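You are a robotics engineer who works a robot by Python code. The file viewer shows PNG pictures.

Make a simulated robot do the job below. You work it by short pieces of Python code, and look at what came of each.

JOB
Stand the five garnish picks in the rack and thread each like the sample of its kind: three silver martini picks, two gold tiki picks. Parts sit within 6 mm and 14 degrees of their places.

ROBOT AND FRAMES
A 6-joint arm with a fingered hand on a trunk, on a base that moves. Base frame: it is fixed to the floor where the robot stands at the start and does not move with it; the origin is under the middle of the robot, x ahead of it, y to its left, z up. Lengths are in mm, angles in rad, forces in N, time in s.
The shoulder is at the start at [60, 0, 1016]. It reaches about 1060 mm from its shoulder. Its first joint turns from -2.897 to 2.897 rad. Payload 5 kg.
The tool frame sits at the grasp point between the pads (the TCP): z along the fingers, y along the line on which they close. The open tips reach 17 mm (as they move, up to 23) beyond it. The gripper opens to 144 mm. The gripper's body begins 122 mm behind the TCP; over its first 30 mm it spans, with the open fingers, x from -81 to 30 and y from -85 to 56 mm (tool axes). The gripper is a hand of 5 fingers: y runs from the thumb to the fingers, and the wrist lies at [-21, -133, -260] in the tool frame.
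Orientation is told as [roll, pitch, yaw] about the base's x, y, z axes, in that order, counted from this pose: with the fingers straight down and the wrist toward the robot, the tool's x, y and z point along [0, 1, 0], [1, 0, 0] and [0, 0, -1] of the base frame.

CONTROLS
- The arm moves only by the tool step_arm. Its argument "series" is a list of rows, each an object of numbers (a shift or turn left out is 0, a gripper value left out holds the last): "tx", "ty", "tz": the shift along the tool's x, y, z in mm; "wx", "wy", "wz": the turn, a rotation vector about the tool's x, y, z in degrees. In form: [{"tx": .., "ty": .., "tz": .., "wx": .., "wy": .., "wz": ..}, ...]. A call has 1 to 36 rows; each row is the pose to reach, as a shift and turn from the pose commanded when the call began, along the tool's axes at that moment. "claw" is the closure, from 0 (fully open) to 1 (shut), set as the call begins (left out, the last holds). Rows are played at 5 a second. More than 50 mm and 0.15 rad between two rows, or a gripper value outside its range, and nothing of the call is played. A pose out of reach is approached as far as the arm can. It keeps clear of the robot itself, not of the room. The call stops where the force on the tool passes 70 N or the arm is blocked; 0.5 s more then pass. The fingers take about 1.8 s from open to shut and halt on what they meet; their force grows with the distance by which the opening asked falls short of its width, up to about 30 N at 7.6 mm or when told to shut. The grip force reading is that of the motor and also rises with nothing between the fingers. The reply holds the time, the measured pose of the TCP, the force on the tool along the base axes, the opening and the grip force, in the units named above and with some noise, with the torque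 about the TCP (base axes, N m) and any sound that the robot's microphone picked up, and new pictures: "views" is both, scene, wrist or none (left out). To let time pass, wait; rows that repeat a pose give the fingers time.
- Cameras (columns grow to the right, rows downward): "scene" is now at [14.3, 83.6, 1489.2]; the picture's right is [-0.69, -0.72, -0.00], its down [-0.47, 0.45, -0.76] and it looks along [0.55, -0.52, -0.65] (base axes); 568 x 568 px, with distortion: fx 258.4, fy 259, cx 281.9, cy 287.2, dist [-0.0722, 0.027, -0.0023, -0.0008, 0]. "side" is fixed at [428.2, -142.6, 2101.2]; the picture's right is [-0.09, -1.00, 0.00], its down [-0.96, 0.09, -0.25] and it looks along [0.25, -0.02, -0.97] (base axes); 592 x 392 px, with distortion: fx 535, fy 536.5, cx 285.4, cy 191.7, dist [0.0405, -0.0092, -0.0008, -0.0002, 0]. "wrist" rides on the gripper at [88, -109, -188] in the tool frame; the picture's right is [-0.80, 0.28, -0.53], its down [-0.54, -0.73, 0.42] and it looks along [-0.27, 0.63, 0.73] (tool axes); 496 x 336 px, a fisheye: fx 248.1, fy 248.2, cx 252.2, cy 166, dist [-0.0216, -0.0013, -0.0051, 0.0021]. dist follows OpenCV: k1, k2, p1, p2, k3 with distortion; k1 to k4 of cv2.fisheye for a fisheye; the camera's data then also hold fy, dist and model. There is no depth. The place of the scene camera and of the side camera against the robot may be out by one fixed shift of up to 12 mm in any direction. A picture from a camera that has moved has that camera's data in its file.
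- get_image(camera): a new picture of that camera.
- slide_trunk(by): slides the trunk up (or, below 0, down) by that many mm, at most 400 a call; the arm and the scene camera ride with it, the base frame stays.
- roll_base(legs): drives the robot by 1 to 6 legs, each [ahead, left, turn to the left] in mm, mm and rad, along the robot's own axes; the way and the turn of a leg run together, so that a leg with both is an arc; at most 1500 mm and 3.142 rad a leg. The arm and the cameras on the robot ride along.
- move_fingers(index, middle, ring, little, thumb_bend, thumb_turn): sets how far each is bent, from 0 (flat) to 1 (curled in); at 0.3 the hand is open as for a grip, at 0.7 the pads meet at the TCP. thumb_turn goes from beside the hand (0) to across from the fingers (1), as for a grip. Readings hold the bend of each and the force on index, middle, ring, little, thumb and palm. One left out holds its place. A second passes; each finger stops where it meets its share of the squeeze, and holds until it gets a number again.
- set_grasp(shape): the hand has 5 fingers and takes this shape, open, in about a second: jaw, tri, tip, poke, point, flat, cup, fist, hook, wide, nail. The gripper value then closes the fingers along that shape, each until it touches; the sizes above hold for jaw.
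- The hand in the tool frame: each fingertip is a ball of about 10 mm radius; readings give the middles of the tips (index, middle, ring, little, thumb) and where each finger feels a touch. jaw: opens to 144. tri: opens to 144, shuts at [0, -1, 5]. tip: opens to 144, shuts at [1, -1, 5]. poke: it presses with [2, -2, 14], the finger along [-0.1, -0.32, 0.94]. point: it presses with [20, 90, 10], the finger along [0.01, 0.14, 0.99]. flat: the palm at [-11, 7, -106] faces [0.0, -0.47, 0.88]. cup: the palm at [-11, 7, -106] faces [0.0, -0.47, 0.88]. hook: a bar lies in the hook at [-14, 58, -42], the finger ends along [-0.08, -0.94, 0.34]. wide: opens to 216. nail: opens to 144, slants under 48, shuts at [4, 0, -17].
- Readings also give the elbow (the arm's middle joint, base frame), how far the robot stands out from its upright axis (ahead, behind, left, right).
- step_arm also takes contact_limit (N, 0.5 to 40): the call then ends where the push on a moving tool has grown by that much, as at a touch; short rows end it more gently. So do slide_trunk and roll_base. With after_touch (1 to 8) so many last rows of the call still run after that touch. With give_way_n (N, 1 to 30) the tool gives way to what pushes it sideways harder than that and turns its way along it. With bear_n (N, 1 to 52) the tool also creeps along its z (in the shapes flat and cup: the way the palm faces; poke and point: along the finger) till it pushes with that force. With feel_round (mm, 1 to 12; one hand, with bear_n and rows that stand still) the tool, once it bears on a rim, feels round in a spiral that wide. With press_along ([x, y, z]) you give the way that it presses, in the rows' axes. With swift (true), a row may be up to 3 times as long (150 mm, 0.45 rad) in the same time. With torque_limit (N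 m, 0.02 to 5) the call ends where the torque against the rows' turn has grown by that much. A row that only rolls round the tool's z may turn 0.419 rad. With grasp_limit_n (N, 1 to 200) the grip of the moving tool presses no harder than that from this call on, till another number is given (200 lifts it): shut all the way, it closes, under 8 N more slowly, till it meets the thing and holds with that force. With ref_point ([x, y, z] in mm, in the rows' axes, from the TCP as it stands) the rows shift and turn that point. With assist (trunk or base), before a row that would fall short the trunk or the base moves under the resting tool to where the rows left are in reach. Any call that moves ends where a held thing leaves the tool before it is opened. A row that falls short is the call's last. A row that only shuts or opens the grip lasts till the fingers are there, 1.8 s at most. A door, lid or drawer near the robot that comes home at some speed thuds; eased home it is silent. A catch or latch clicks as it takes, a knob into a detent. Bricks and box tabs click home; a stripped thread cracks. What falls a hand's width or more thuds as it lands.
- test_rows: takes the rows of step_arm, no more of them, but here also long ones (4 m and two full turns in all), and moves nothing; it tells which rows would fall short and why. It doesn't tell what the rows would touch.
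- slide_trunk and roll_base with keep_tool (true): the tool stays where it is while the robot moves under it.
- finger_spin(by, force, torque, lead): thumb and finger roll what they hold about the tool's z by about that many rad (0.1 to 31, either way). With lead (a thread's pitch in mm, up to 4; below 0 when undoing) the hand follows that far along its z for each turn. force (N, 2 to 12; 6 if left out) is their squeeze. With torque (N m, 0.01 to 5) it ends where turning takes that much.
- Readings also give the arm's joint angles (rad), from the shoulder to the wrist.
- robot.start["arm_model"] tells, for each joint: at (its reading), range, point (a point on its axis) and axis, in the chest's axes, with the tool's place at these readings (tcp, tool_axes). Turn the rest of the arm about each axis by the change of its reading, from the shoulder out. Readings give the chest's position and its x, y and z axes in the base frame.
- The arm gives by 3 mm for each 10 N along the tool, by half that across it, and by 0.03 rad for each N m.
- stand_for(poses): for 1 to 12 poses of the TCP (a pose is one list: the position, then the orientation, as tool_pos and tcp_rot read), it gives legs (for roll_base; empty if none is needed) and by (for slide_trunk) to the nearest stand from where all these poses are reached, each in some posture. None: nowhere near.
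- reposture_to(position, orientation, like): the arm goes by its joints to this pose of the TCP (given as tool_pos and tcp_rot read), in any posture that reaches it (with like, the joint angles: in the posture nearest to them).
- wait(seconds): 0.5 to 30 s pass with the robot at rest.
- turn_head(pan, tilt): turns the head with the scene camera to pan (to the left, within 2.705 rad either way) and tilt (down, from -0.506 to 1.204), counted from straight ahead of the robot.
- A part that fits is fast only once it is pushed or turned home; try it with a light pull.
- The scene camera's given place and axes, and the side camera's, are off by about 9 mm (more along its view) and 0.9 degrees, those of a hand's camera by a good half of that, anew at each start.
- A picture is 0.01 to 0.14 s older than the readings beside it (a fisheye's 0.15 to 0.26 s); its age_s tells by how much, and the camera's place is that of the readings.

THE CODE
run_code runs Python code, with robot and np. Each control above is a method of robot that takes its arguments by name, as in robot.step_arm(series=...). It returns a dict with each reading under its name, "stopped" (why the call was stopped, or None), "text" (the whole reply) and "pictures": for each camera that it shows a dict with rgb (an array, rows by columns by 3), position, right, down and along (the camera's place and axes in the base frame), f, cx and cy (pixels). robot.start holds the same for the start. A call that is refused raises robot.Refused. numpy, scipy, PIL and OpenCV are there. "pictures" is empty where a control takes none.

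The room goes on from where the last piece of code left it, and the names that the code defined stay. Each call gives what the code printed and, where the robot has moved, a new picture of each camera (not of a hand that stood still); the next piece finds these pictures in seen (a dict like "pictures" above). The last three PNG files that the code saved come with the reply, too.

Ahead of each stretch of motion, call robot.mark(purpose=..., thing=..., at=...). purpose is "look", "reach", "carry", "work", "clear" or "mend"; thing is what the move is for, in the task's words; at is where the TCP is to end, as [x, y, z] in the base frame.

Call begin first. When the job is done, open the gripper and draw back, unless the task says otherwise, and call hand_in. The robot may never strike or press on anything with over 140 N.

Request:
begin()

```text
The code runs in /workdir/runs/start0.
t: 0.0
tool_pos: [154.6, -429.1, 1158.5]
tcp_rot: [0.001, 0.001, -0.002]
wrist_force: [0.3, -0.6, 0.5]
ft_torque: [0.01, 0.03, 0.02]
grip_width: 143.6
grip_force: 0.0
shape: jaw
bend: [0.3, 0.3, 0.3, 0.3, 0.3, 0.97]
finger forces: [0.0, 0.0, 0.1, 0.0, 0.0, 0.0]
fingertips: [[9.1, 81.0, 4.9], [-16.5, 81.8, 6.3], [-38.2, 83.1, 0.2], [-60.6, 80.0, -26.4], [-0.2, -83.4, 2.7]]
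joint angles: [1.658, 0.009, 0.0, 1.538, -0.024, 2.014, -2.295]
elbow: [57.2, -41.5, 1369.4]
trunk travel left (down, up): [-425.0, 165.0]
robot x, y, heading: [-2.7, 1.1, 0.002]
stands out: [319.0, 319.0, 319.0, 518.0]
chest position: [-0.8, -0.8, 1016.1]
chest axes: [[1.0, 0.0, 0.0004], [0.0, 1.0, 0.0007], [-0.0004, -0.0007, 1.0]]
head pan, tilt: [-0.761, 0.712]
at 0 s; pictures: scene, wrist, side
```

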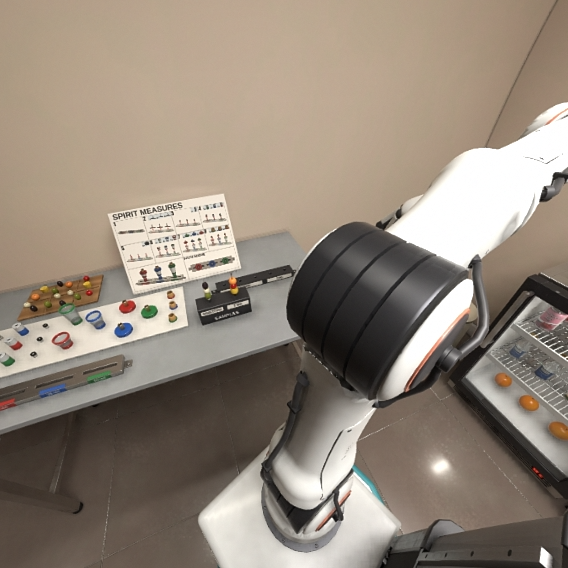

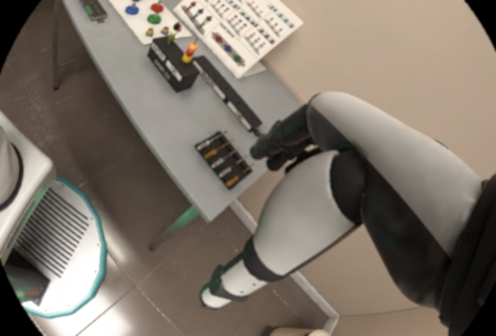

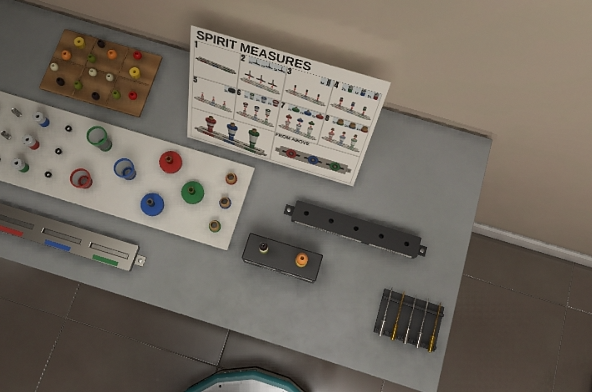

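```python
import cv2, json
from PIL import Image
print(robot.start.keys())
for k,v in robot.start.items():
    if k!='pictures' and k!='text': print(k, v)
for k,p in robot.start['pictures'].items():
    print(k,{a:(b if a!='rgb' else b.shape) for a,b in p.items()})
def crop(p,x0,y0,x1,y1,s,name):
    rgb=p['rgb'] if isinstance(p,dict) else p
    im=Image.fromarray(np.asarray(rgb).astype(np.uint8)).crop((x0,y0,x1,y1)).resize((int((x1-x0)*s),int((y1-y0)*s)),Image.BICUBIC)
    im.save(name)
P=robot.start['pictures']
crop(P['side'],230,180,460,370,5,'a.png')
crop(P['side'],20,15,180,130,7,'b.png')
crop(P['scene'],180,250,310,340,8,'c.png')
```

```text
dict_keys(['stopped', 'text', 't', 'tool_pos', 'tcp_rot', 'wrist_force', 'ft_torque', 'grip_width', 'grip_force', 'shape', 'bend', 'finger forces', 'fingertips', 'joint angles', 'elbow', 'trunk travel left (down, up)', 'robot x, y, heading', 'stands out', 'chest position', 'chest axes', 'head pan, tilt', 'pictures', 'arm_model'])
stopped None
t 0.0
tool_pos [154.6, -429.1, 1158.5]
tcp_rot [0.001, 0.001, -0.002]
wrist_force [0.3, -0.6, 0.5]
ft_torque [0.01, 0.03, 0.02]
grip_width 143.6
grip_force 0.0
shape jaw
bend [0.3, 0.3, 0.3, 0.3, 0.3, 0.97]
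finger forces [0.0, 0.0, 0.1, 0.0, 0.0, 0.0]
fingertips [[9.1, 81.0, 4.9], [-16.5, 81.8, 6.3], [-38.2, 83.1, 0.2], [-60.6, 80.0, -26.4], [-0.2, -83.4, 2.7]]
joint angles [1.658, 0.009, 0.0, 1.538, -0.024, 2.014, -2.295]
elbow [57.2, -41.5, 1369.4]
trunk travel left (down, up) [-425.0, 165.0]
robot x, y, heading [-2.7, 1.1, 0.002]
stands out [319.0, 319.0, 319.0, 518.0]
chest position [-0.8, -0.8, 1016.1]
chest axes [[1.0, 0.0, 0.0004], [0.0, 1.0, 0.0007], [-0.0004, -0.0007, 1.0]]
head pan, tilt [-0.761, 0.712]
arm_model {'at': [1.65736, 0.00873, 0.0, 1.53746, -0.02443, 2.01428, -2.29458], 'range': [[-2.86234, 2.86234], [-1.46608, 2.05949], [0.0, 0.0], [0.03491, 2.56563], [-2.86234, 2.86234], [-2.86234, 2.86234], [-3.00197, 3.00197]], 'point': [[60.3, 0.6, -171.4], [60.4, 0.7, 0.2], [60.3, -0.1, 106.3], [56.8, -41.1, 353.6], [45.6, -170.9, 396.1], [21.5, -448.7, 403.1], [63.6, -448.8, 347.2]], 'axis': [[-0.0004, -0.0007, -1.0], [0.9963, -0.0864, -0.0003], [0.0, 0.0, 0.0], [0.9963, -0.0864, -0.0003], [-0.0864, -0.9959, 0.0253], [0.8192, -0.5735, -0.0087], [0.6016, -0.0007, -0.7988]], 'slides': [False, False, False, False, False, False, False], 'tcp': [154.7, -427.6, 142.9], 'tool_axes': [[0.0001, 1.0, -0.0008], [1.0, -0.0001, -0.0003], [-0.0003, -0.0008, -1.0]]}
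scene {'position': array([  14.3,   83.6, 1489.2]), 'right': array([-6.891e-01, -7.247e-01, -7.000e-04]), 'down': array([-0.4731,  0.4506, -0.757 ]), 'along': array([ 0.5489, -0.5213, -0.6534]), 'f': 258.4, 'cx': 281.9, 'cy': 287.2, 'fy': 259.0, 'dist': array([-0.0722,  0.027 , -0.0023, -0.0008,  0.    ]), 'model': 'radial', 'age_s': 0.034, 'rgb': (568, 568, 3)}
wrist {'position': array([  46.3, -341.6, 1346.1]), 'right': array([ 0.2843, -0.7964,  0.5338]), 'down': array([-0.7251, -0.5429, -0.4237]), 'along': array([ 0.6272, -0.2666, -0.7317]), 'f': 248.1, 'cx': 252.2, 'cy': 166.0, 'fy': 248.2, 'dist': array([-0.0216, -0.0013, -0.0051,  0.0021]), 'model': 'fisheye', 'age_s': 0.189, 'rgb': (336, 496, 3)}
side {'position': array([ 428.2, -142.6, 2101.2]), 'right': array([-0.0946, -0.9955,  0.    ]), 'down': array([-0.964 ,  0.0916, -0.2495]), 'along': array([ 0.2484, -0.0236, -0.9684]), 'f': 535.0, 'cx': 285.4, 'cy': 191.7, 'fy': 536.5, 'dist': array([ 0.0405, -0.0092, -0.0008, -0.0002,  0.    ]), 'model': 'radial', 'age_s': 0.116, 'rgb': (392, 592, 3)}
at 0 s; pictures: a.png, b.png, c.png
```

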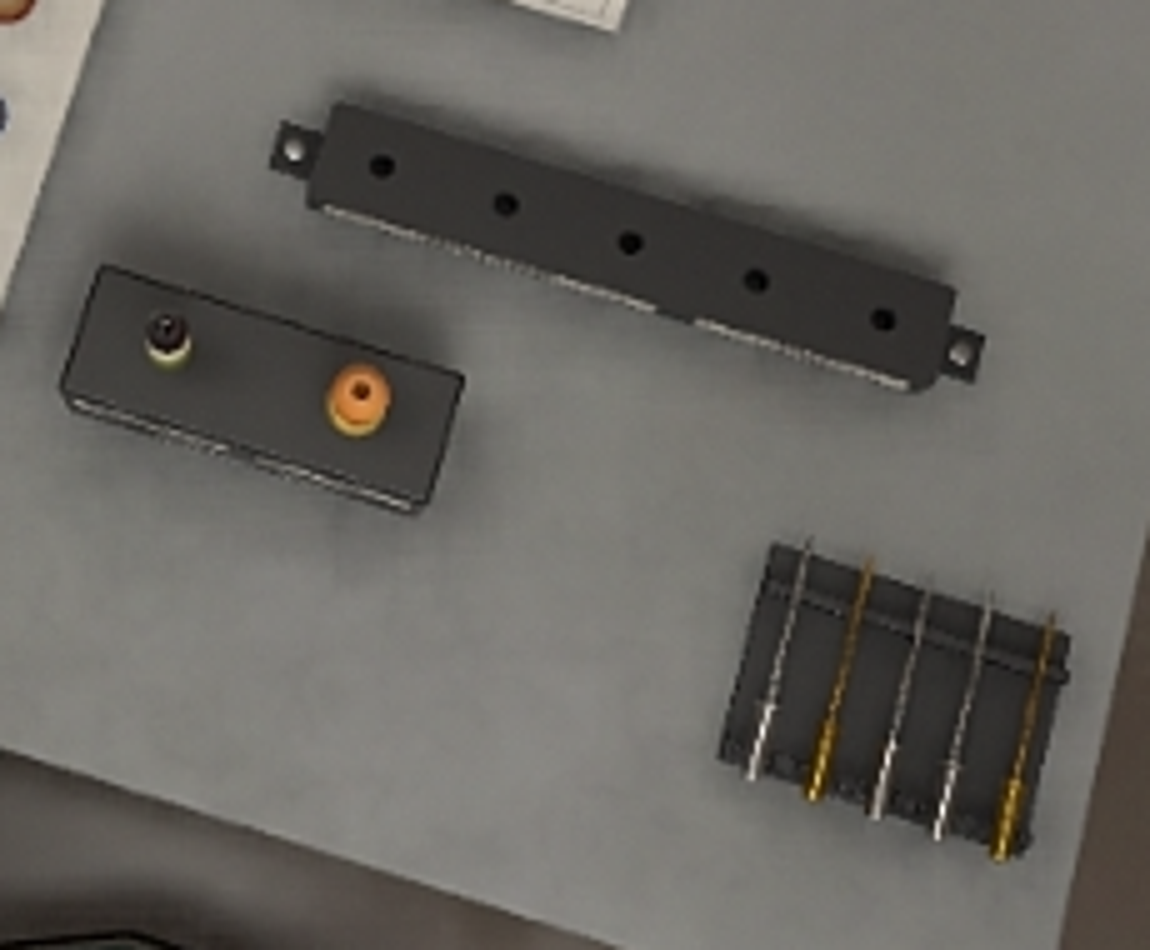

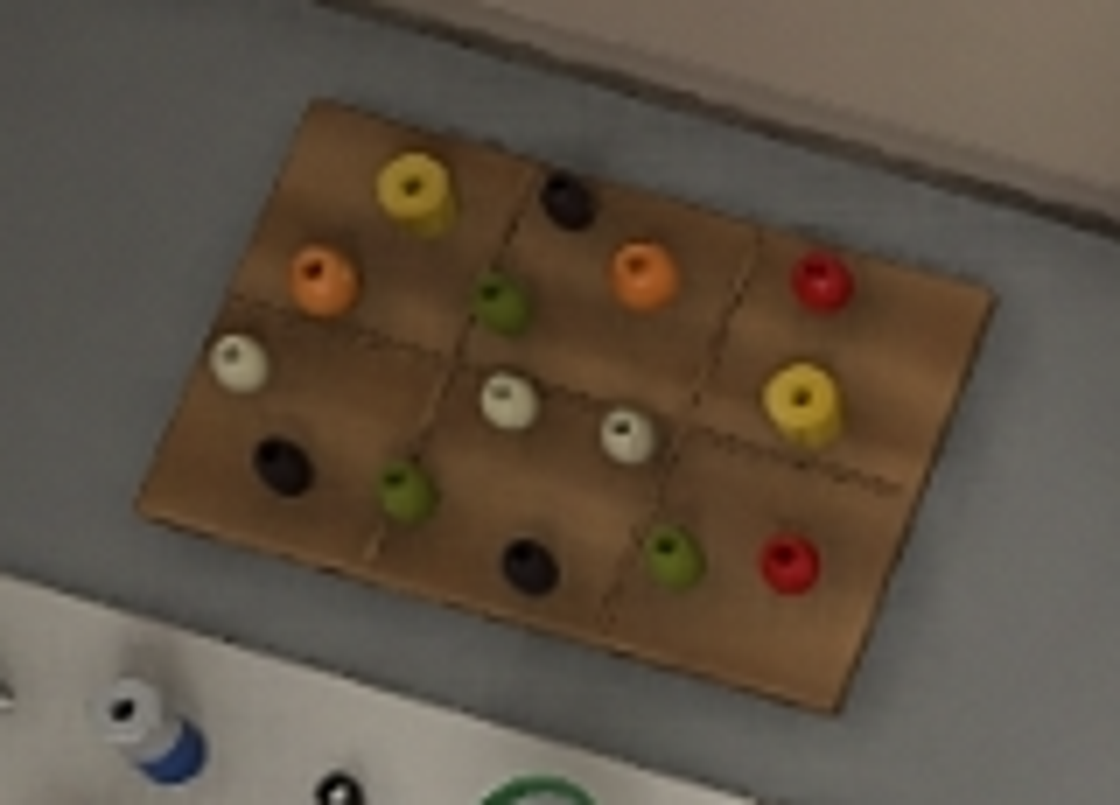

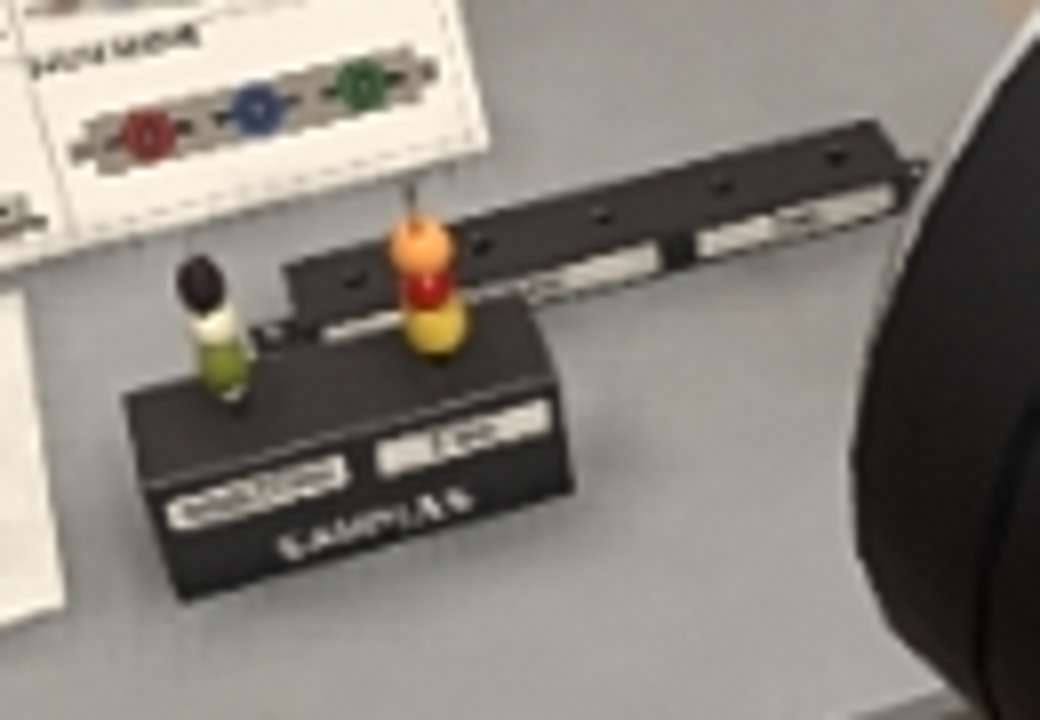

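```python
import time
from scipy.spatial.transform import Rotation as Rot
from scipy.optimize import least_squares
def Kof(p): return np.array([[p['f'],0,p['cx']],[0,p.get('fy',p['f']),p['cy']],[0,0,1.]])
def Rof(p):
    R=np.array([p['right'],p['down'],p['along']],float)
    u,s,vt=np.linalg.svd(R); return u@vt
def proj(p,X):
    X=np.atleast_2d(np.array(X,float)); C=(X-p['position'])@Rof(p).T
    d=np.array(p['dist'],float)
    if p['model']=='fisheye':
        r=np.hypot(C[:,0],C[:,1]); th=np.arctan2(r,C[:,2])
        td=th*(1+d[0]*th**2+d[1]*th**4+d[2]*th**6+d[3]*th**8)
        s=td/np.maximum(r,1e-9)
        return np.c_[p['f']*C[:,0]*s+p['cx'],p['fy']*C[:,1]*s+p['cy']]
    x=C[:,0]/C[:,2]; y=C[:,1]/C[:,2]; r2=x*x+y*y
    k=1+d[0]*r2+d[1]*r2**2+d[4]*r2**3
    xd=x*k+2*d[2]*x*y+d[3]*(r2+2*x*x); yd=y*k+d[2]*(r2+2*y*y)+2*d[3]*x*y
    return np.c_[p['f']*xd+p['cx'],p['fy']*yd+p['cy']]
def ray(p,uv):
    uv=np.atleast_2d(np.array(uv,float)); d=np.array(p['dist'],float)
    if p['model']=='fisheye':
        x=(uv[:,0]-p['cx'])/p['f']; y=(uv[:,1]-p['cy'])/p['fy']; td=np.hypot(x,y); th=td.copy()
        for i in range(20): th=td/(1+d[0]*th**2+d[1]*th**4+d[2]*th**6+d[3]*th**8)
        s=np.sin(th)/np.maximum(td,1e-9); C=np.c_[x*s,y*s,np.cos(th)]
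    else:
        n=cv2.undistortPointsIter(uv.reshape(-1,1,2),Kof(p),d,None,None,(3,50,1e-9)).reshape(-1,2)
        C=np.c_[n,np.ones(len(n))]; C/=np.linalg.norm(C,axis=1)[:,None]
    return C@Rof(p)
def onz(p,uv,z):
    r=ray(p,uv); t=(z-p['position'][2])/r[:,2]; return p['position']+r*t[:,None]
def tri(obs):
    A=np.zeros((3,3)); b=np.zeros(3)
    for p,uv in obs:
        r=ray(p,uv)[0]; M=np.eye(3)-np.outer(r,r); A+=M; b+=M@p['position']
    X=np.linalg.solve(A,b)
    return X,[np.round(proj(p,X)[0]-uv,1) for p,uv in obs]
np.set_printoptions(precision=2,suppress=True,linewidth=150)
r=robot.get_image(camera='side'); print(r.keys()); print(r['text'])
def avg(cam,n=8):
    ims=[]
    for i in range(n):
        r=robot.get_image(camera=cam); p=r['pictures'][cam]; ims.append(p['rgb'].astype(np.float32))
    q=dict(p); q['rgb']=np.mean(ims,0); q['std']=float(np.std(ims,0).mean()); q['t']=r.get('t')
    return q
t0=time.time()
S0=avg('side'); C0=avg('scene'); W0=avg('wrist')
print(time.time()-t0,S0['std'],C0['std'],W0['std'],S0['t'],W0['t'])
def crop(p,x0,y0,x1,y1,s,name,g=1.0,pts=None,grid=None):
    rgb=p['rgb'] if isinstance(p,dict) else p
    a=np.asarray(rgb,np.float32)
    M=np.array([[s,0,-x0*s],[0,s,-y0*s]],float)  # pixel centre (u,v) -> ((u-x0)*s,(v-y0)*s)
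    o=cv2.warpAffine(a,M,(int((x1-x0)*s),int((y1-y0)*s)),flags=cv2.INTER_CUBIC)
    o=(np.clip(o/255,0,1)**g*255).astype(np.uint8).copy()
    if pts is not None:
        for u,v in np.atleast_2d(pts):
            if np.isfinite(u) and abs(u)<1e4 and abs(v)<1e4: cv2.drawMarker(o,(int(round((u-x0)*s)),int(round((v-y0)*s))),(0,255,255),cv2.MARKER_CROSS,9,1)
    if name: Image.fromarray(o).save(name)
    return o
crop(S0,360,275,460,365,11,'a.png',0.7)
crop(W0,130,20,280,200,6,'b.png',0.8)
crop(C0,0,180,310,420,4,'c.png')
```

```text
dict_keys(['stopped', 'text', 'taken', 'pictures'])
taken
14.9322509765625 0.6910265684127808 0.7508872151374817 3.041269063949585 None None
at 0 s; pictures: a.png, b.png, c.png
```

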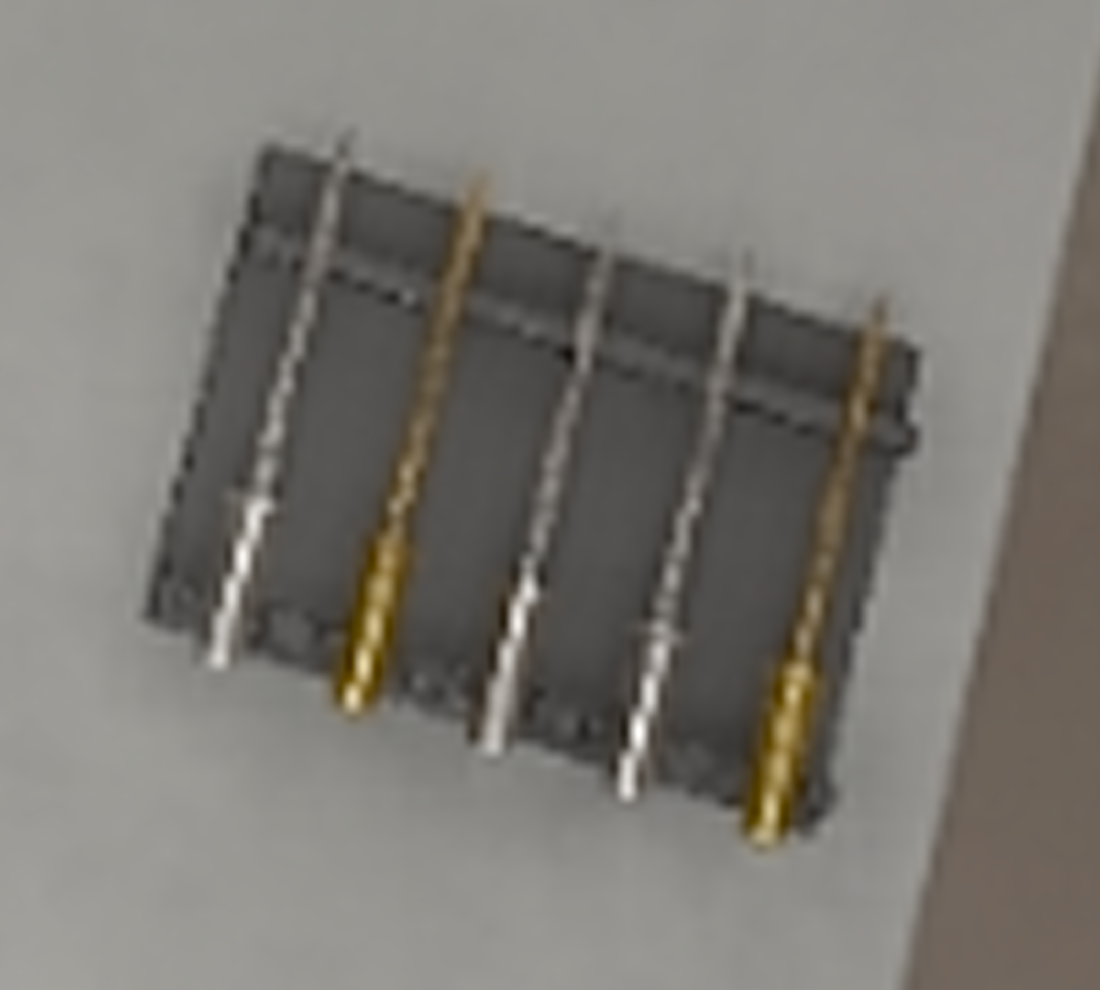

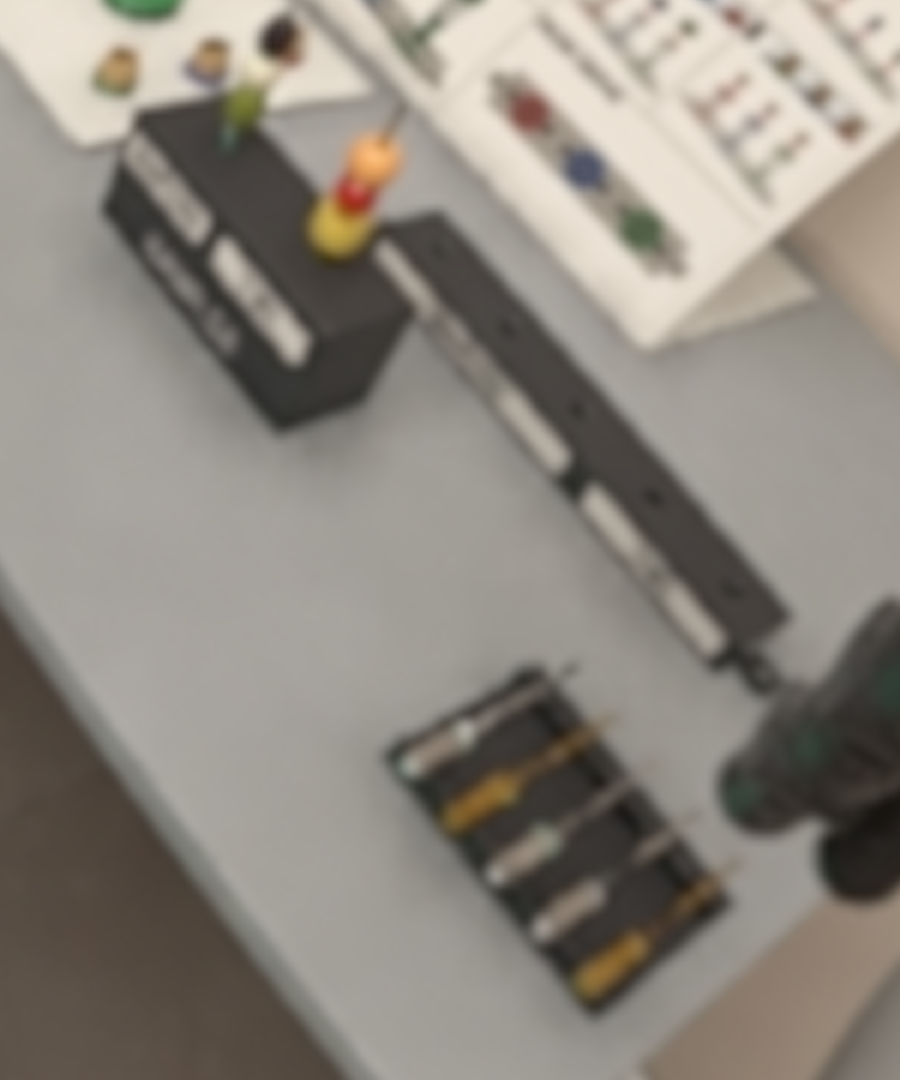

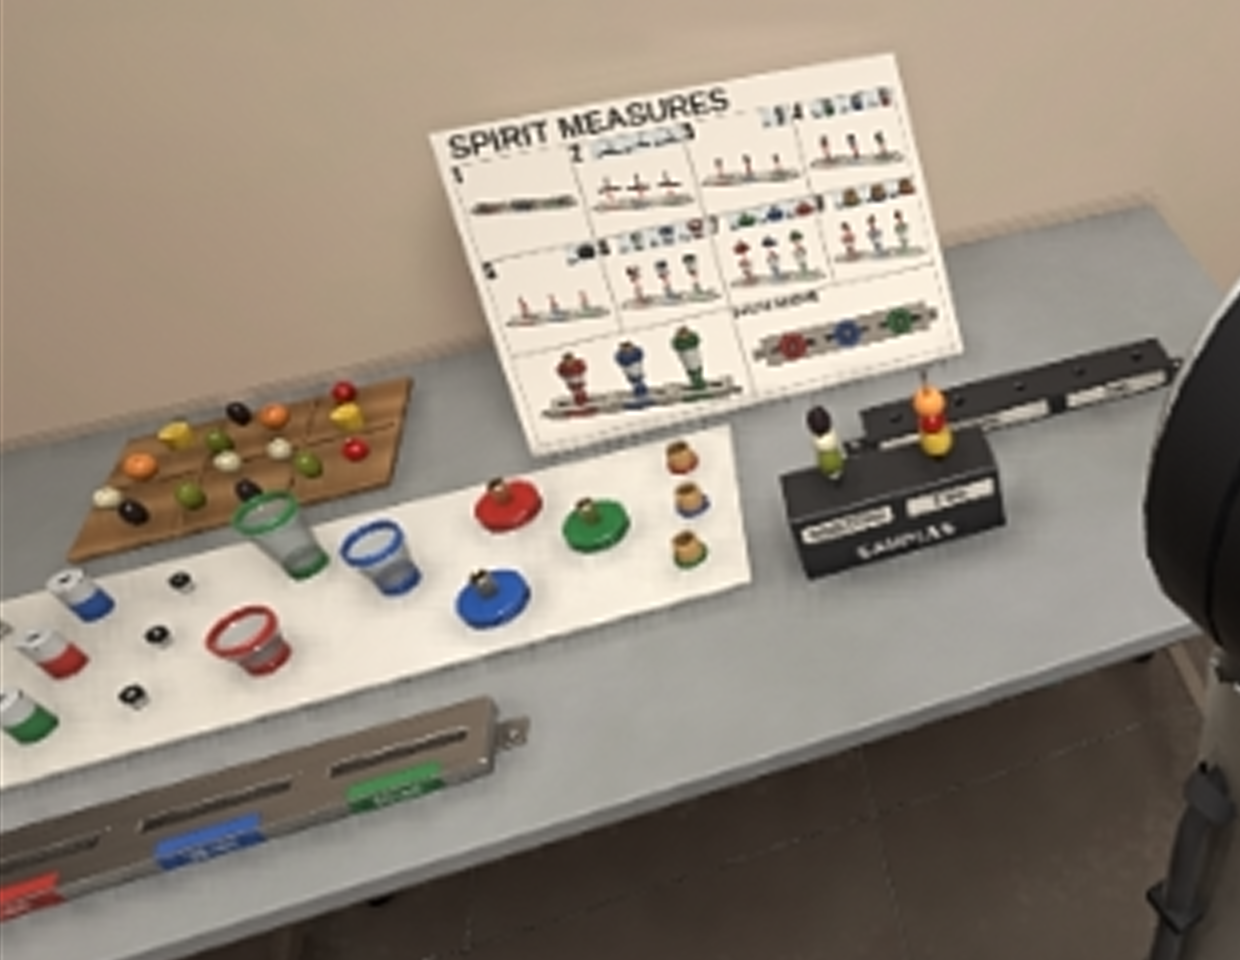

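```python
hs=[(306.0,212.8),(330.8,220.4),(355.6,228.2),(380.8,235.8),(406.2,243.4)]
hc=[(224.06,284.3),(239.7,280.2),(254.7,276.4),(269.7,272.8),(284.1,269.2)]
hw=[(203,61.7),(214.7,74.5),(226.3,88.3),(239,102.8),(251.8,118.3)]
for a,b,c in zip(hs,hc,hw):
    print(tri([(S0,a),(C0,b),(W0,c)]), tri([(S0,a),(C0,b)])[0], tri([(S0,a),(W0,c)])[0], tri([(C0,b),(W0,c)])[0])
# pick butts / tips
bs=[(360+x/11,275+y/11) for x,y in [(217,668),(350,714),(490,755),(626,800),(764,845)]]
bw=[(130+x/6,20+y/6) for x,y in [(401,772),(445,823),(490,878),(534,936),(580,997)]]
ts=[(360+x/11,275+y/11) for x,y in [(347,130),(482,170),(615,212),(746,255),(883,296)]]
tw=[(130+x/6,20+y/6) for x,y in [(578,664),(618,714),(658,762),(700,812),(741,860)]]
for i in range(5):
    print('butt',tri([(S0,bs[i]),(W0,bw[i])]),'tip',tri([(S0,ts[i]),(W0,tw[i])]))
# garnishes
gs={'Y1':(415,195),'K1':(568,202),'O1':(324,281),'G1':(501,303),'O2':(644,275),'R1':(822,283),'W1':(239,363),'W2':(509,401),'W3':(627,436),'Y2':(803,403),'K2':(283,466),'G2':(407,492),'K3':(530,567),'G3':(674,557),'R2':(790,565)}
gc={'Y1':(176,436),'K1':(238,413),'O1':(141,466),'G1':(218,441),'O2':(274,417),'R1':(344,392),'W1':(107,498),'W2':(227,462),'W3':(279,449),'Y2':(346,417),'K2':(133,512),'G2':(190,495),'K3':(249,490),'G3':(307,464),'R2':(355,449)}
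gs={k:(20+(x+.5)/7-.5,15+(y+.5)/7-.5) for k,(x,y) in gs.items()}
gc={k:(x/4,180+y/4) for k,(x,y) in gc.items()}
for k in gs: print(k,tri([(S0,gs[k]),(C0,gc[k])]))
# table corner etc
print(tri([(S0,(492,137)),(C0,(288.5,230.5))]))
print('card', tri([(S0,(191,25)),(C0,(430/4,180+132/4))]), tri([(S0,(390,82)),(C0,(894/4,180+54/4))]), tri([(S0,(353,186)),(C0,(961/4,180+352/4))]), tri([(S0,(187,136)),(C0,(533/4,180+456/4))]))
print('mat', tri([(S0,(254,168)),(C0,(730/4,180+425/4))]), tri([(S0,(228,249)),(C0,(751/4,180+582/4))]))
```

```text
(array([ 674.61, -233.8 ,  892.66]), [array([8.7, 3.1]), array([-5.2,  1.8]), array([ 0.3, -1.2])]) [ 671.94 -231.41  900.98] [ 689.77 -223.91  874.73] [ 645.73 -240.52  911.92]
(array([ 651.32, -287.99,  894.8 ]), [array([8.5, 3. ]), array([-4.7,  1.7]), array([ 0. , -1.4])]) [ 648.33 -284.36  903.95] [ 665.54 -280.16  877.15] [ 625.82 -293.05  912.35]
(array([ 627.92, -341.05,  896.05]), [array([8.1, 3.1]), array([-4.1,  1.9]), array([ 0.1, -1.7])]) [ 624.94 -336.43  906.35] [ 641.18 -335.18  878.02] [ 605.01 -344.36  912.41]
(array([ 604.73, -394.95,  897.5 ]), [array([8. , 3.2]), array([-3.9,  1.7]), array([-0.1, -1.7])]) [ 602.09 -389.68  907.27] [ 617.22 -390.75  880.21] [ 583.2  -396.62  913.43]
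(array([ 581.94, -448.79,  898.21]), [array([7.8, 3.3]), array([-3.5,  1.8]), array([-0.1, -1.9])]) [ 579.55 -442.58  908.71] [ 593.68 -446.28  880.57] [ 561.93 -448.97  913.57]
butt (array([ 398.38, -359.07,  870.88]), [array([ 4.2, -1. ]), array([-3.7, -1.5])]) tip (array([ 500.61, -400.18,  872.83]), [array([ 4.2, -0.7]), array([-3.2, -1.4])])
butt (array([ 386.92, -383.86,  874.86]), [array([ 4.4, -0.9]), array([-3.8, -1.6])]) tip (array([ 489.72, -426.55,  872.84]), [array([ 4.2, -0.6]), array([-3.2, -1.5])])
butt (array([ 376.23, -409.93,  876.2 ]), [array([ 4.3, -0.6]), array([-3.7, -1.6])]) tip (array([ 478.45, -451.85,  874.5 ]), [array([ 4.2, -0.4]), array([-3.2, -1.6])])
butt (array([ 364.88, -435.59,  876.34]), [array([ 4.4, -0.4]), array([-3.7, -1.7])]) tip (array([ 467.05, -477.3 ,  876.03]), [array([ 4.6, -0.2]), array([-3.4, -1.7])])
butt (array([ 353.44, -462.11,  875.52]), [array([ 4.7, -0.2]), array([-3.9, -1.9])]) tip (array([ 456.06, -502.61,  878.11]), [array([ 4.5, -0.1]), array([-3.3, -1.7])])
Y1 (array([1173.99,  281.99,  867.1 ]), [array([12.3,  2.2]), array([-10.1,   0.7])])
K1 (array([1164.08,  227.72,  870.99]), [array([11.7,  2.3]), array([-9.2,  0.6])])
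O1 (array([1141.87,  313.28,  869.05]), [array([12.6,  2.1]), array([-10.8,   0.8])])
G1 (array([1125.11,  250.59,  873.11]), [array([12.1,  2.2]), array([-9.8,  0.7])])
O2 (array([1133.42,  202.04,  869.77]), [array([11.5,  2.3]), array([-9. ,  0.6])])
R1 (array([1122.76,  139.12,  872.48]), [array([11. ,  2.5]), array([-8.2,  0.5])])
W1 (array([1113.38,  343.2 ,  867.75]), [array([12.9,  1.9]), array([-11.6,   1.1])])
W2 (array([1088.64,  249.89,  870.06]), [array([11.9,  2.1]), array([-9.8,  0.8])])
W3 (array([1069.37,  208.17,  873.34]), [array([11.7,  2.2]), array([-9.3,  0.8])])
Y2 (array([1076.44,  147.39,  873.04]), [array([11. ,  2.4]), array([-8.4,  0.6])])
K2 (array([1070.93,  327.04,  870.04]), [array([12.9,  1.8]), array([-11.5,   1.2])])
G2 (array([1055.14,  283.55,  873.46]), [array([12.5,  1.9]), array([-10.7,   1. ])])
K3 (array([1021.51,  241.16,  875.54]), [array([12.2,  2. ]), array([-10.2,   1. ])])
G3 (array([1019.65,  192.05,  877.55]), [array([11.5,  2.1]), array([-9.2,  0.8])])
R2 (array([1013.42,  152.91,  876.03]), [array([11.2,  2.3]), array([-8.7,  0.8])])
(array([ 816.08, -694.85,  881.82]), [array([7.5, 4.3]), array([-4.1,  0.5])])
card (array([1040.75,  -27.82, 1118.07]), [array([10.3,  2.8]), array([-7.1, -0.2])]) (array([ 873.92, -407.35, 1124.41]), [array([7.2, 3.2]), array([-4.2,  0.3])]) (array([ 730.25, -346.82,  882.34]), [array([6.6, 3.2]), array([-4.4,  0.5])]) (array([898.09,  29.15, 866.83]), [array([10.1,  2.6]), array([-7.6,  0.8])])
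mat (array([ 797.53, -124.15,  876.77]), [array([9.1, 3.2]), array([-6.5,  0.7])]) (array([611.36, -47.64, 875.29]), [array([8.7, 2.9]), array([-7. ,  1.1])])
at 0 s; pictures: none, as the robot has not moved
```

```python
AM=robot.start['arm_model']
AX=np.array(AM['axis'],float); PT=np.array(AM['point'],float); Q0=np.array(AM['at']); RNG=np.array(AM['range'])
TCP0=np.array(AM['tcp']); TA0=np.array(AM['tool_axes']).T
u_,s_,vt_=np.linalg.svd(TA0); TA0=u_@vt_
R_ref=np.array([[0,1,0],[1,0,0],[0,0,-1.]]).T
def rpy2R(rpy): return Rot.from_euler('xyz',rpy).as_matrix()@R_ref
def R2rpy(R): return Rot.from_matrix(R@R_ref.T).as_euler('xyz')
def fk(q,allp=False):
    R=np.eye(3); t=np.zeros(3); pts=[]
    for i in range(7):
        pts.append(R@PT[i]+t)
        if i==2: continue
        Ri=Rot.from_rotvec(AX[i]/np.linalg.norm(AX[i])*(q[i]-Q0[i])).as_matrix()
        t=t+R@(PT[i]-Ri@PT[i]); R=R@Ri
    if allp: return R@TCP0+t,R@TA0,np.array(pts)
    return R@TCP0+t,R@TA0
IDX=[0,1,3,4,5,6]
def ik(p,R,q0):
    def f(x):
        q=np.zeros(7); q[IDX]=x; pp,RR=fk(q)
        return np.r_[pp-p,200*Rot.from_matrix(RR@R.T).as_rotvec()]
    x0=np.clip(np.array(q0)[IDX],RNG[IDX,0]+1e-3,RNG[IDX,1]-1e-3)
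    s=least_squares(f,x0,bounds=(RNG[IDX,0],RNG[IDX,1]),max_nfev=60)
    q=np.zeros(7); q[IDX]=s.x; return q,np.linalg.norm(s.fun)
th=np.arctan2(-(674.6-581.9),(448.8-233.8)); print(np.degrees(th))
U=np.array([np.cos(th),np.sin(th),0]); V=np.array([-np.sin(th),np.cos(th),0]); Z=np.array([0,0,1.])
def uv(X): X=np.atleast_2d(X); return np.c_[X@U,X@V,X[:,2]]
print('edge side',uv(onz(S0,[(0,262),(230,330),(353,370),(492,137),(440,380),(0,0)],865)))
print('edge scene',uv(onz(C0,[(0,431),(150,384),(300,337),(288,230),(0,292)],865)))
print('floor',uv(onz(C0,[(78,510),(303,345),(60,497),(0,480),(450,380),(560,500)],0)))
print('floor wrist',uv(onz(W0,[(152,247),(56,89),(232,203),(335,320)],0)))
for z in (760,800,845): print('plate',z,onz(C0,[(198,517),(215,560),(272,443),(400,525),(355,470)],z).round(0).tolist())
crop(C0,0,330,568,568,2.2,'a.png',0.6)
crop(W0,0,0,496,336,2.4,'b.png',0.7)
crop(S0,0,0,592,392,2.1,'c.png',0.7)
```

```text
-23.323907761014635
edge side [[ 394.95  705.67  865.  ]
 [ 412.24  156.42  865.  ]
 [ 415.65 -127.93  865.  ]
 [1037.74 -300.21  865.  ]
 [ 454.75 -312.97  865.  ]
 [1011.16  994.69  865.  ]]
edge scene [[ 404.95  619.65  865.  ]
 [ 413.44  292.29  865.  ]
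 [ 423.21 -138.99  865.  ]
 [1056.45 -346.32  865.  ]
 [ 997.81  843.25  865.  ]]
floor [[  468.55   885.13     0.  ]
 [  964.82  -437.76     0.  ]
 [  549.99   974.31     0.  ]
 [  728.    1257.93     0.  ]
 [  374.64 -1206.84     0.  ]
 [ -255.94 -1195.53     0.  ]]
floor wrist [[  489.37  -299.76     0.  ]
 [  468.46   912.05     0.  ]
 [ 1085.64  -397.83     0.  ]
 [ 1102.64 -1661.41     0.  ]]
plate 760 [[197.0, 162.0, 760.0], [116.0, 171.0, 760.0], [198.0, -56.0, 760.0], [-114.0, -144.0, 760.0], [13.0, -159.0, 760.0]]
plate 800 [[187.0, 158.0, 800.0], [110.0, 166.0, 800.0], [188.0, -48.0, 800.0], [-107.0, -131.0, 800.0], [13.0, -146.0, 800.0]]
plate 845 [[176.0, 153.0, 845.0], [104.0, 160.0, 845.0], [177.0, -39.0, 845.0], [-99.0, -117.0, 845.0], [13.0, -131.0, 845.0]]
at 0 s; pictures: a.png, b.png, c.png
```

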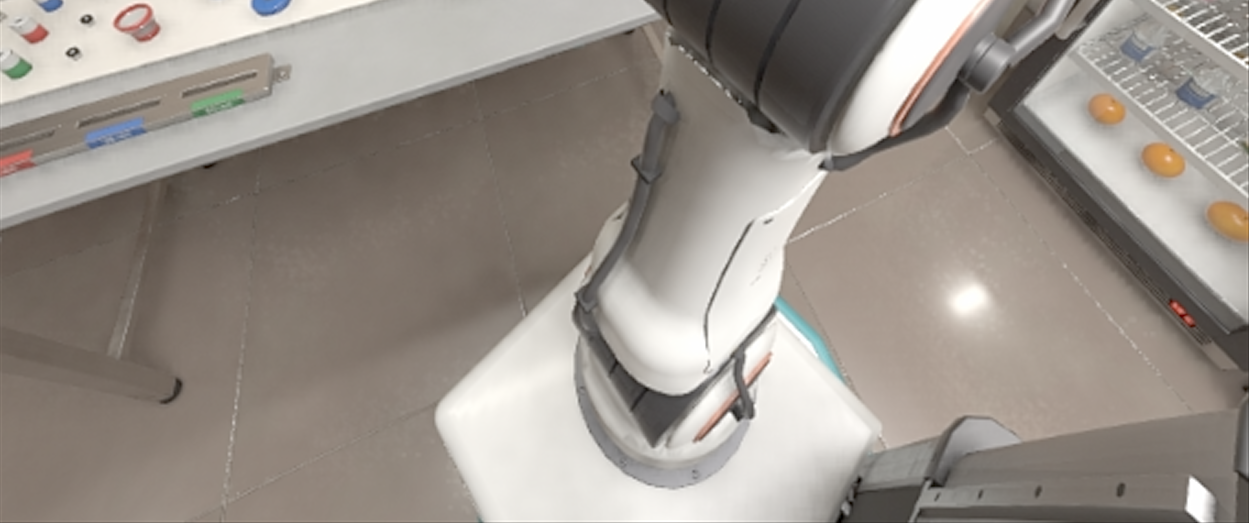

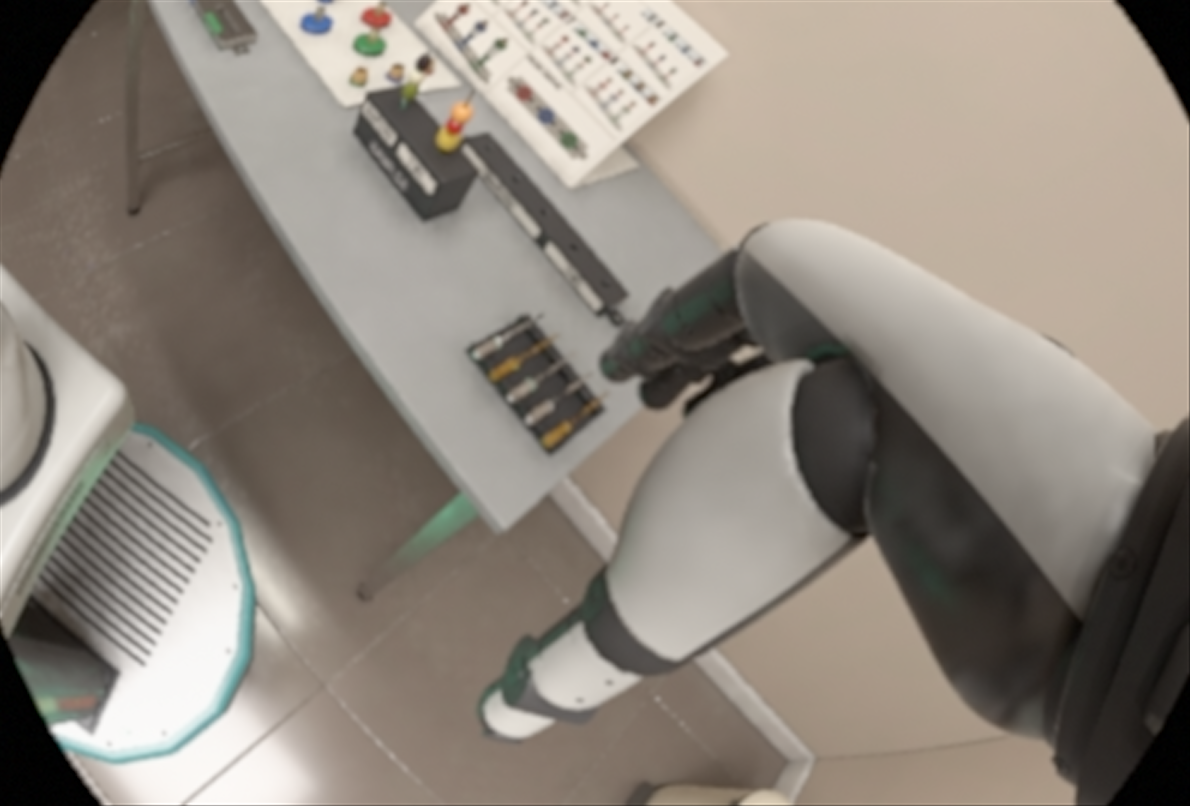

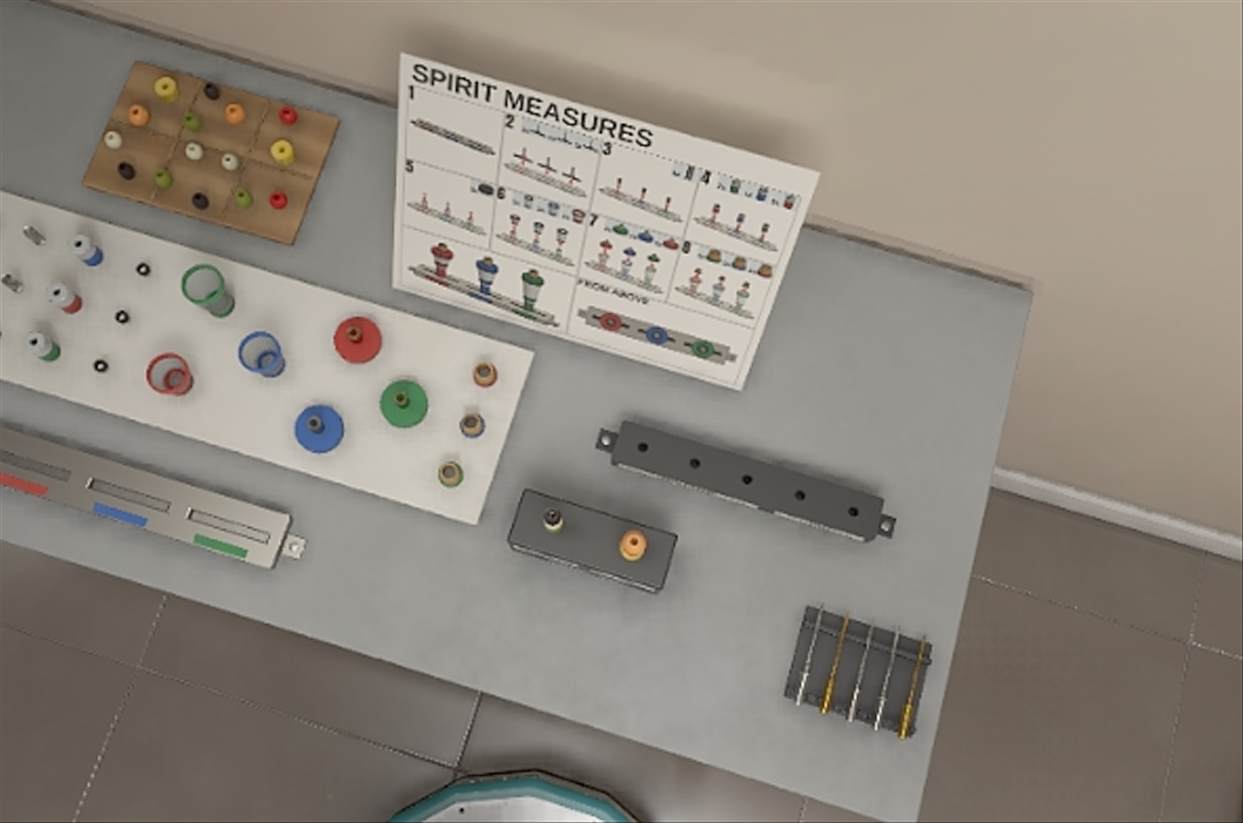

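```python
LOG=[]
def show(r):
    global last
    last=r
    print({k:r[k] for k in ['stopped','t','tool_pos','tcp_rot','wrist_force','ft_torque','grip_width','grip_force'] if k in r})
robot.mark(purpose='reach',thing='first silver martini pick',at=[430,-372,930])
r=robot.set_grasp(shape='tip'); last=r
print(r['text'])
```

```text
t: 0.9
tool_pos: [154.8, -429.3, 1158.3]
tcp_rot: [0.001, 0.001, -0.004]
wrist_force: [-0.3, 0.0, 0.7]
ft_torque: [-0.01, 0.01, 0.03]
grip_width: 140.0
grip_force: 0.1
shape: tip
bend: [0.32, 0.9, 0.94, 0.93, 0.31, 0.97]
finger forces: [0.0, 0.0, 0.1, 0.1, 0.0, 0.0]
fingertips: [[0.6, 76.0, 4.9], [-12.7, -5.4, -60.0], [-36.7, -10.0, -75.0], [-51.7, -12.8, -79.8], [-0.2, -83.4, 2.7]]
joint angles: [1.656, 0.009, 0.0, 1.538, -0.023, 2.012, -2.293]
elbow: [57.2, -41.5, 1369.4]
trunk travel left (down, up): [-425.0, 165.0]
robot x, y, heading: [-2.7, 1.1, 0.002]
stands out: [319.0, 319.0, 319.0, 518.0]
chest position: [-0.8, -0.8, 1016.1]
chest axes: [[1.0, 0.0, 0.0004], [0.0, 1.0, 0.0007], [-0.0004, -0.0007, 1.0]]
head pan, tilt: [-0.761, 0.712]
at 1 s; pictures: scene, wrist, side
```

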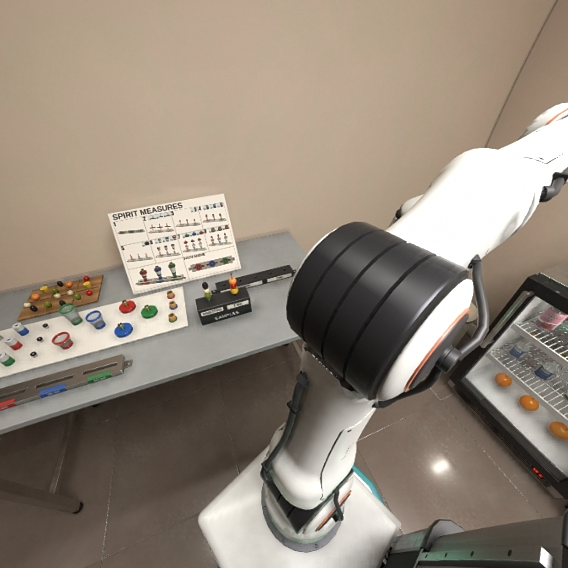

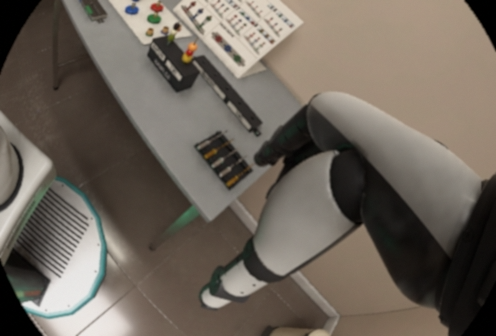

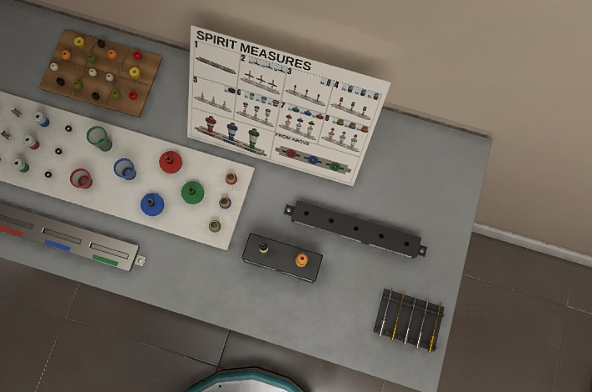

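```python
def W(u,v,z): return u*U+v*V+z*Z
def Rz(a): return Rot.from_rotvec([0,0,a]).as_matrix()
RT=np.c_[U,V,Z]
def RgA(al,roll=0):
    s,c=np.sin(al),np.cos(al)
    return RT@Rot.from_rotvec([roll,0,0]).as_matrix()@np.array([[-c,0,s],[0,1,0],[-s,0,-c]]).T
def RpA(al,psi):
    s,c=np.sin(al),np.cos(al)
    return RT@Rz(psi)@np.array([[-s,0,-c],[0,1,0],[c,0,-s]]).T
def ikw(p,R,stand,q0):
    bu,bv,hd,cz=stand; c=W(bu,bv,cz); Rb=Rz(hd)
    return ik(Rb.T@(p-c),Rb.T@R,q0)
def interp(p0,R0,p1,R1,n):
    rv=Rot.from_matrix(R0.T@R1).as_rotvec()
    return [(p0+(p1-p0)*k/n,R0@Rot.from_rotvec(rv*k/n).as_matrix()) for k in range(1,n+1)]
def follow(path,stand,q,verbose=False):
    qs=[];es=[]
    for p,R in path:
        q,e=ikw(p,R,stand,q); qs.append(q); es.append(e)
    return np.array(qs),np.array(es)
def bend(q):
    p,R,pts=fk(q,True); fa=pts[5]-pts[4]; fa/=np.linalg.norm(fa); return np.degrees(np.arccos(fa@(R@np.array([0,.6016,.7988]))))
d2r=np.pi/180
qs0=np.array(last['joint angles'])
for stand in [(100,-300,th,1100),(100,-450,th,1100),(50,-450,th,1180),(100,-300,th,1180),(120,-150,th,1180),(200,100,th,1180)]:
    for al in (30,38):
        p,R=fk(qs0); p=W(stand[0],stand[1],stand[3])+Rz(stand[2])@p; R=Rz(stand[2])@R
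        g=W(545,-171,878); Rg=RgA(al*d2r)
        qs,es=follow(interp(p,R,g+[0,0,120],Rg,12)+[(g,Rg)],stand,qs0)
        q5,e5=ikw(W(545,-283,878),Rg,stand,qs[-1])
        Rp=RpA(al*d2r,45*d2r); h=W(712,53,920)
        q2,e2=follow(interp(g+[0,0,100],Rg,h+[0,0,60],Rp,12)+[(h,Rp)],stand,qs[-1])
        q3,e3=ikw(W(712,-181,920),Rp,stand,q2[-1])
        print(stand[:2],stand[3],al,'| err',es.max().round(1),round(e5,1),e2.max().round(1),round(e3,1),'| g',qs[-1][IDX],round(bend(qs[-1])),round(bend(q5)),'| p',q2[-1][IDX],round(bend(q2[-1])),round(bend(q3)))
```

```text
(100, -300) 1100 30 | err 0.0 0.0 99.9 142.2 | g [ 0.01  0.59  1.82  0.2   1.58 -2.24] 76 81 | p [-0.4   0.47  1.75  0.77  0.9  -3.  ] 44 51
(100, -300) 1100 38 | err 0.0 0.0 76.2 119.8 | g [ 0.01  0.69  1.71  0.12  1.73 -2.21] 82 88 | p [-0.38  0.51  1.71  0.72  0.98 -3.  ] 48 54
(100, -450) 1100 30 | err 0.0 0.0 73.8 114.5 | g [-0.27  0.63  1.75  0.4   1.45 -2.02] 70 74 | p [-0.58  0.66  1.52  0.91  0.83 -3.  ] 41 46
(100, -450) 1100 38 | err 0.0 0.0 49.3 91.3 | g [-0.25  0.73  1.64  0.33  1.61 -2.  ] 77 81 | p [-0.56  0.68  1.49  0.87  0.91 -3.  ] 45 50
(50, -450) 1180 30 | err 0.0 0.0 80.7 123.4 | g [-0.24  0.89  1.53  0.41  1.43 -2.05] 69 73 | p [-0.54  0.92  1.26  0.86  0.88 -3.  ] 43 47
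(50, -450) 1180 38 | err 0.0 0.0 55.6 99.3 | g [-0.23  0.99  1.39  0.32  1.61 -2.02] 77 80 | p [-0.52  0.94  1.23  0.83  0.95 -3.  ] 47 50
(100, -300) 1180 30 | err 0.0 0.0 113.8 153.5 | g [ 0.01  0.76  1.79  0.28  1.44 -2.27] 70 75 | p [-0.42  0.63  1.69  0.77  0.84 -3.  ] 41 46
(100, -300) 1180 38 | err 0.0 0.0 89.4 130.0 | g [ 0.01  0.86  1.67  0.18  1.6  -2.23] 77 82 | p [-0.4   0.66  1.65  0.73  0.91 -3.  ] 45 50
(120, -150) 1180 30 | err 0.0 0.0 140.6 181.4 | g [ 0.29  0.76  1.78  0.04  1.56 -2.46] 75 82 | p [-0.22  0.48  1.89  0.62  0.87 -3.  ] 43 49
(120, -150) 1180 38 | err 0.0 0.0 116.9 158.5 | g [ 0.28  0.86  1.66 -0.06  1.72 -2.41] 82 89 | p [-0.21  0.51  1.85  0.58  0.94 -3.  ] 46 52
(200, 100) 1180 30 | err 0.0 1.0 190.8 233.2 | g [ 0.75  0.87  1.56 -0.4   1.82 -2.8 ] 86 97 | p [ 0.15  0.28  2.14  0.32  0.91 -3.  ] 45 52
(200, 100) 1180 38 | err 0.0 2.8 167.8 211.0 | g [ 0.72  0.96  1.45 -0.51  1.97 -2.76] 92 103 | p [ 0.16  0.32  2.1   0.27  0.97 -3.  ] 48 54
at 1 s; pictures: none, as the robot has not moved
```

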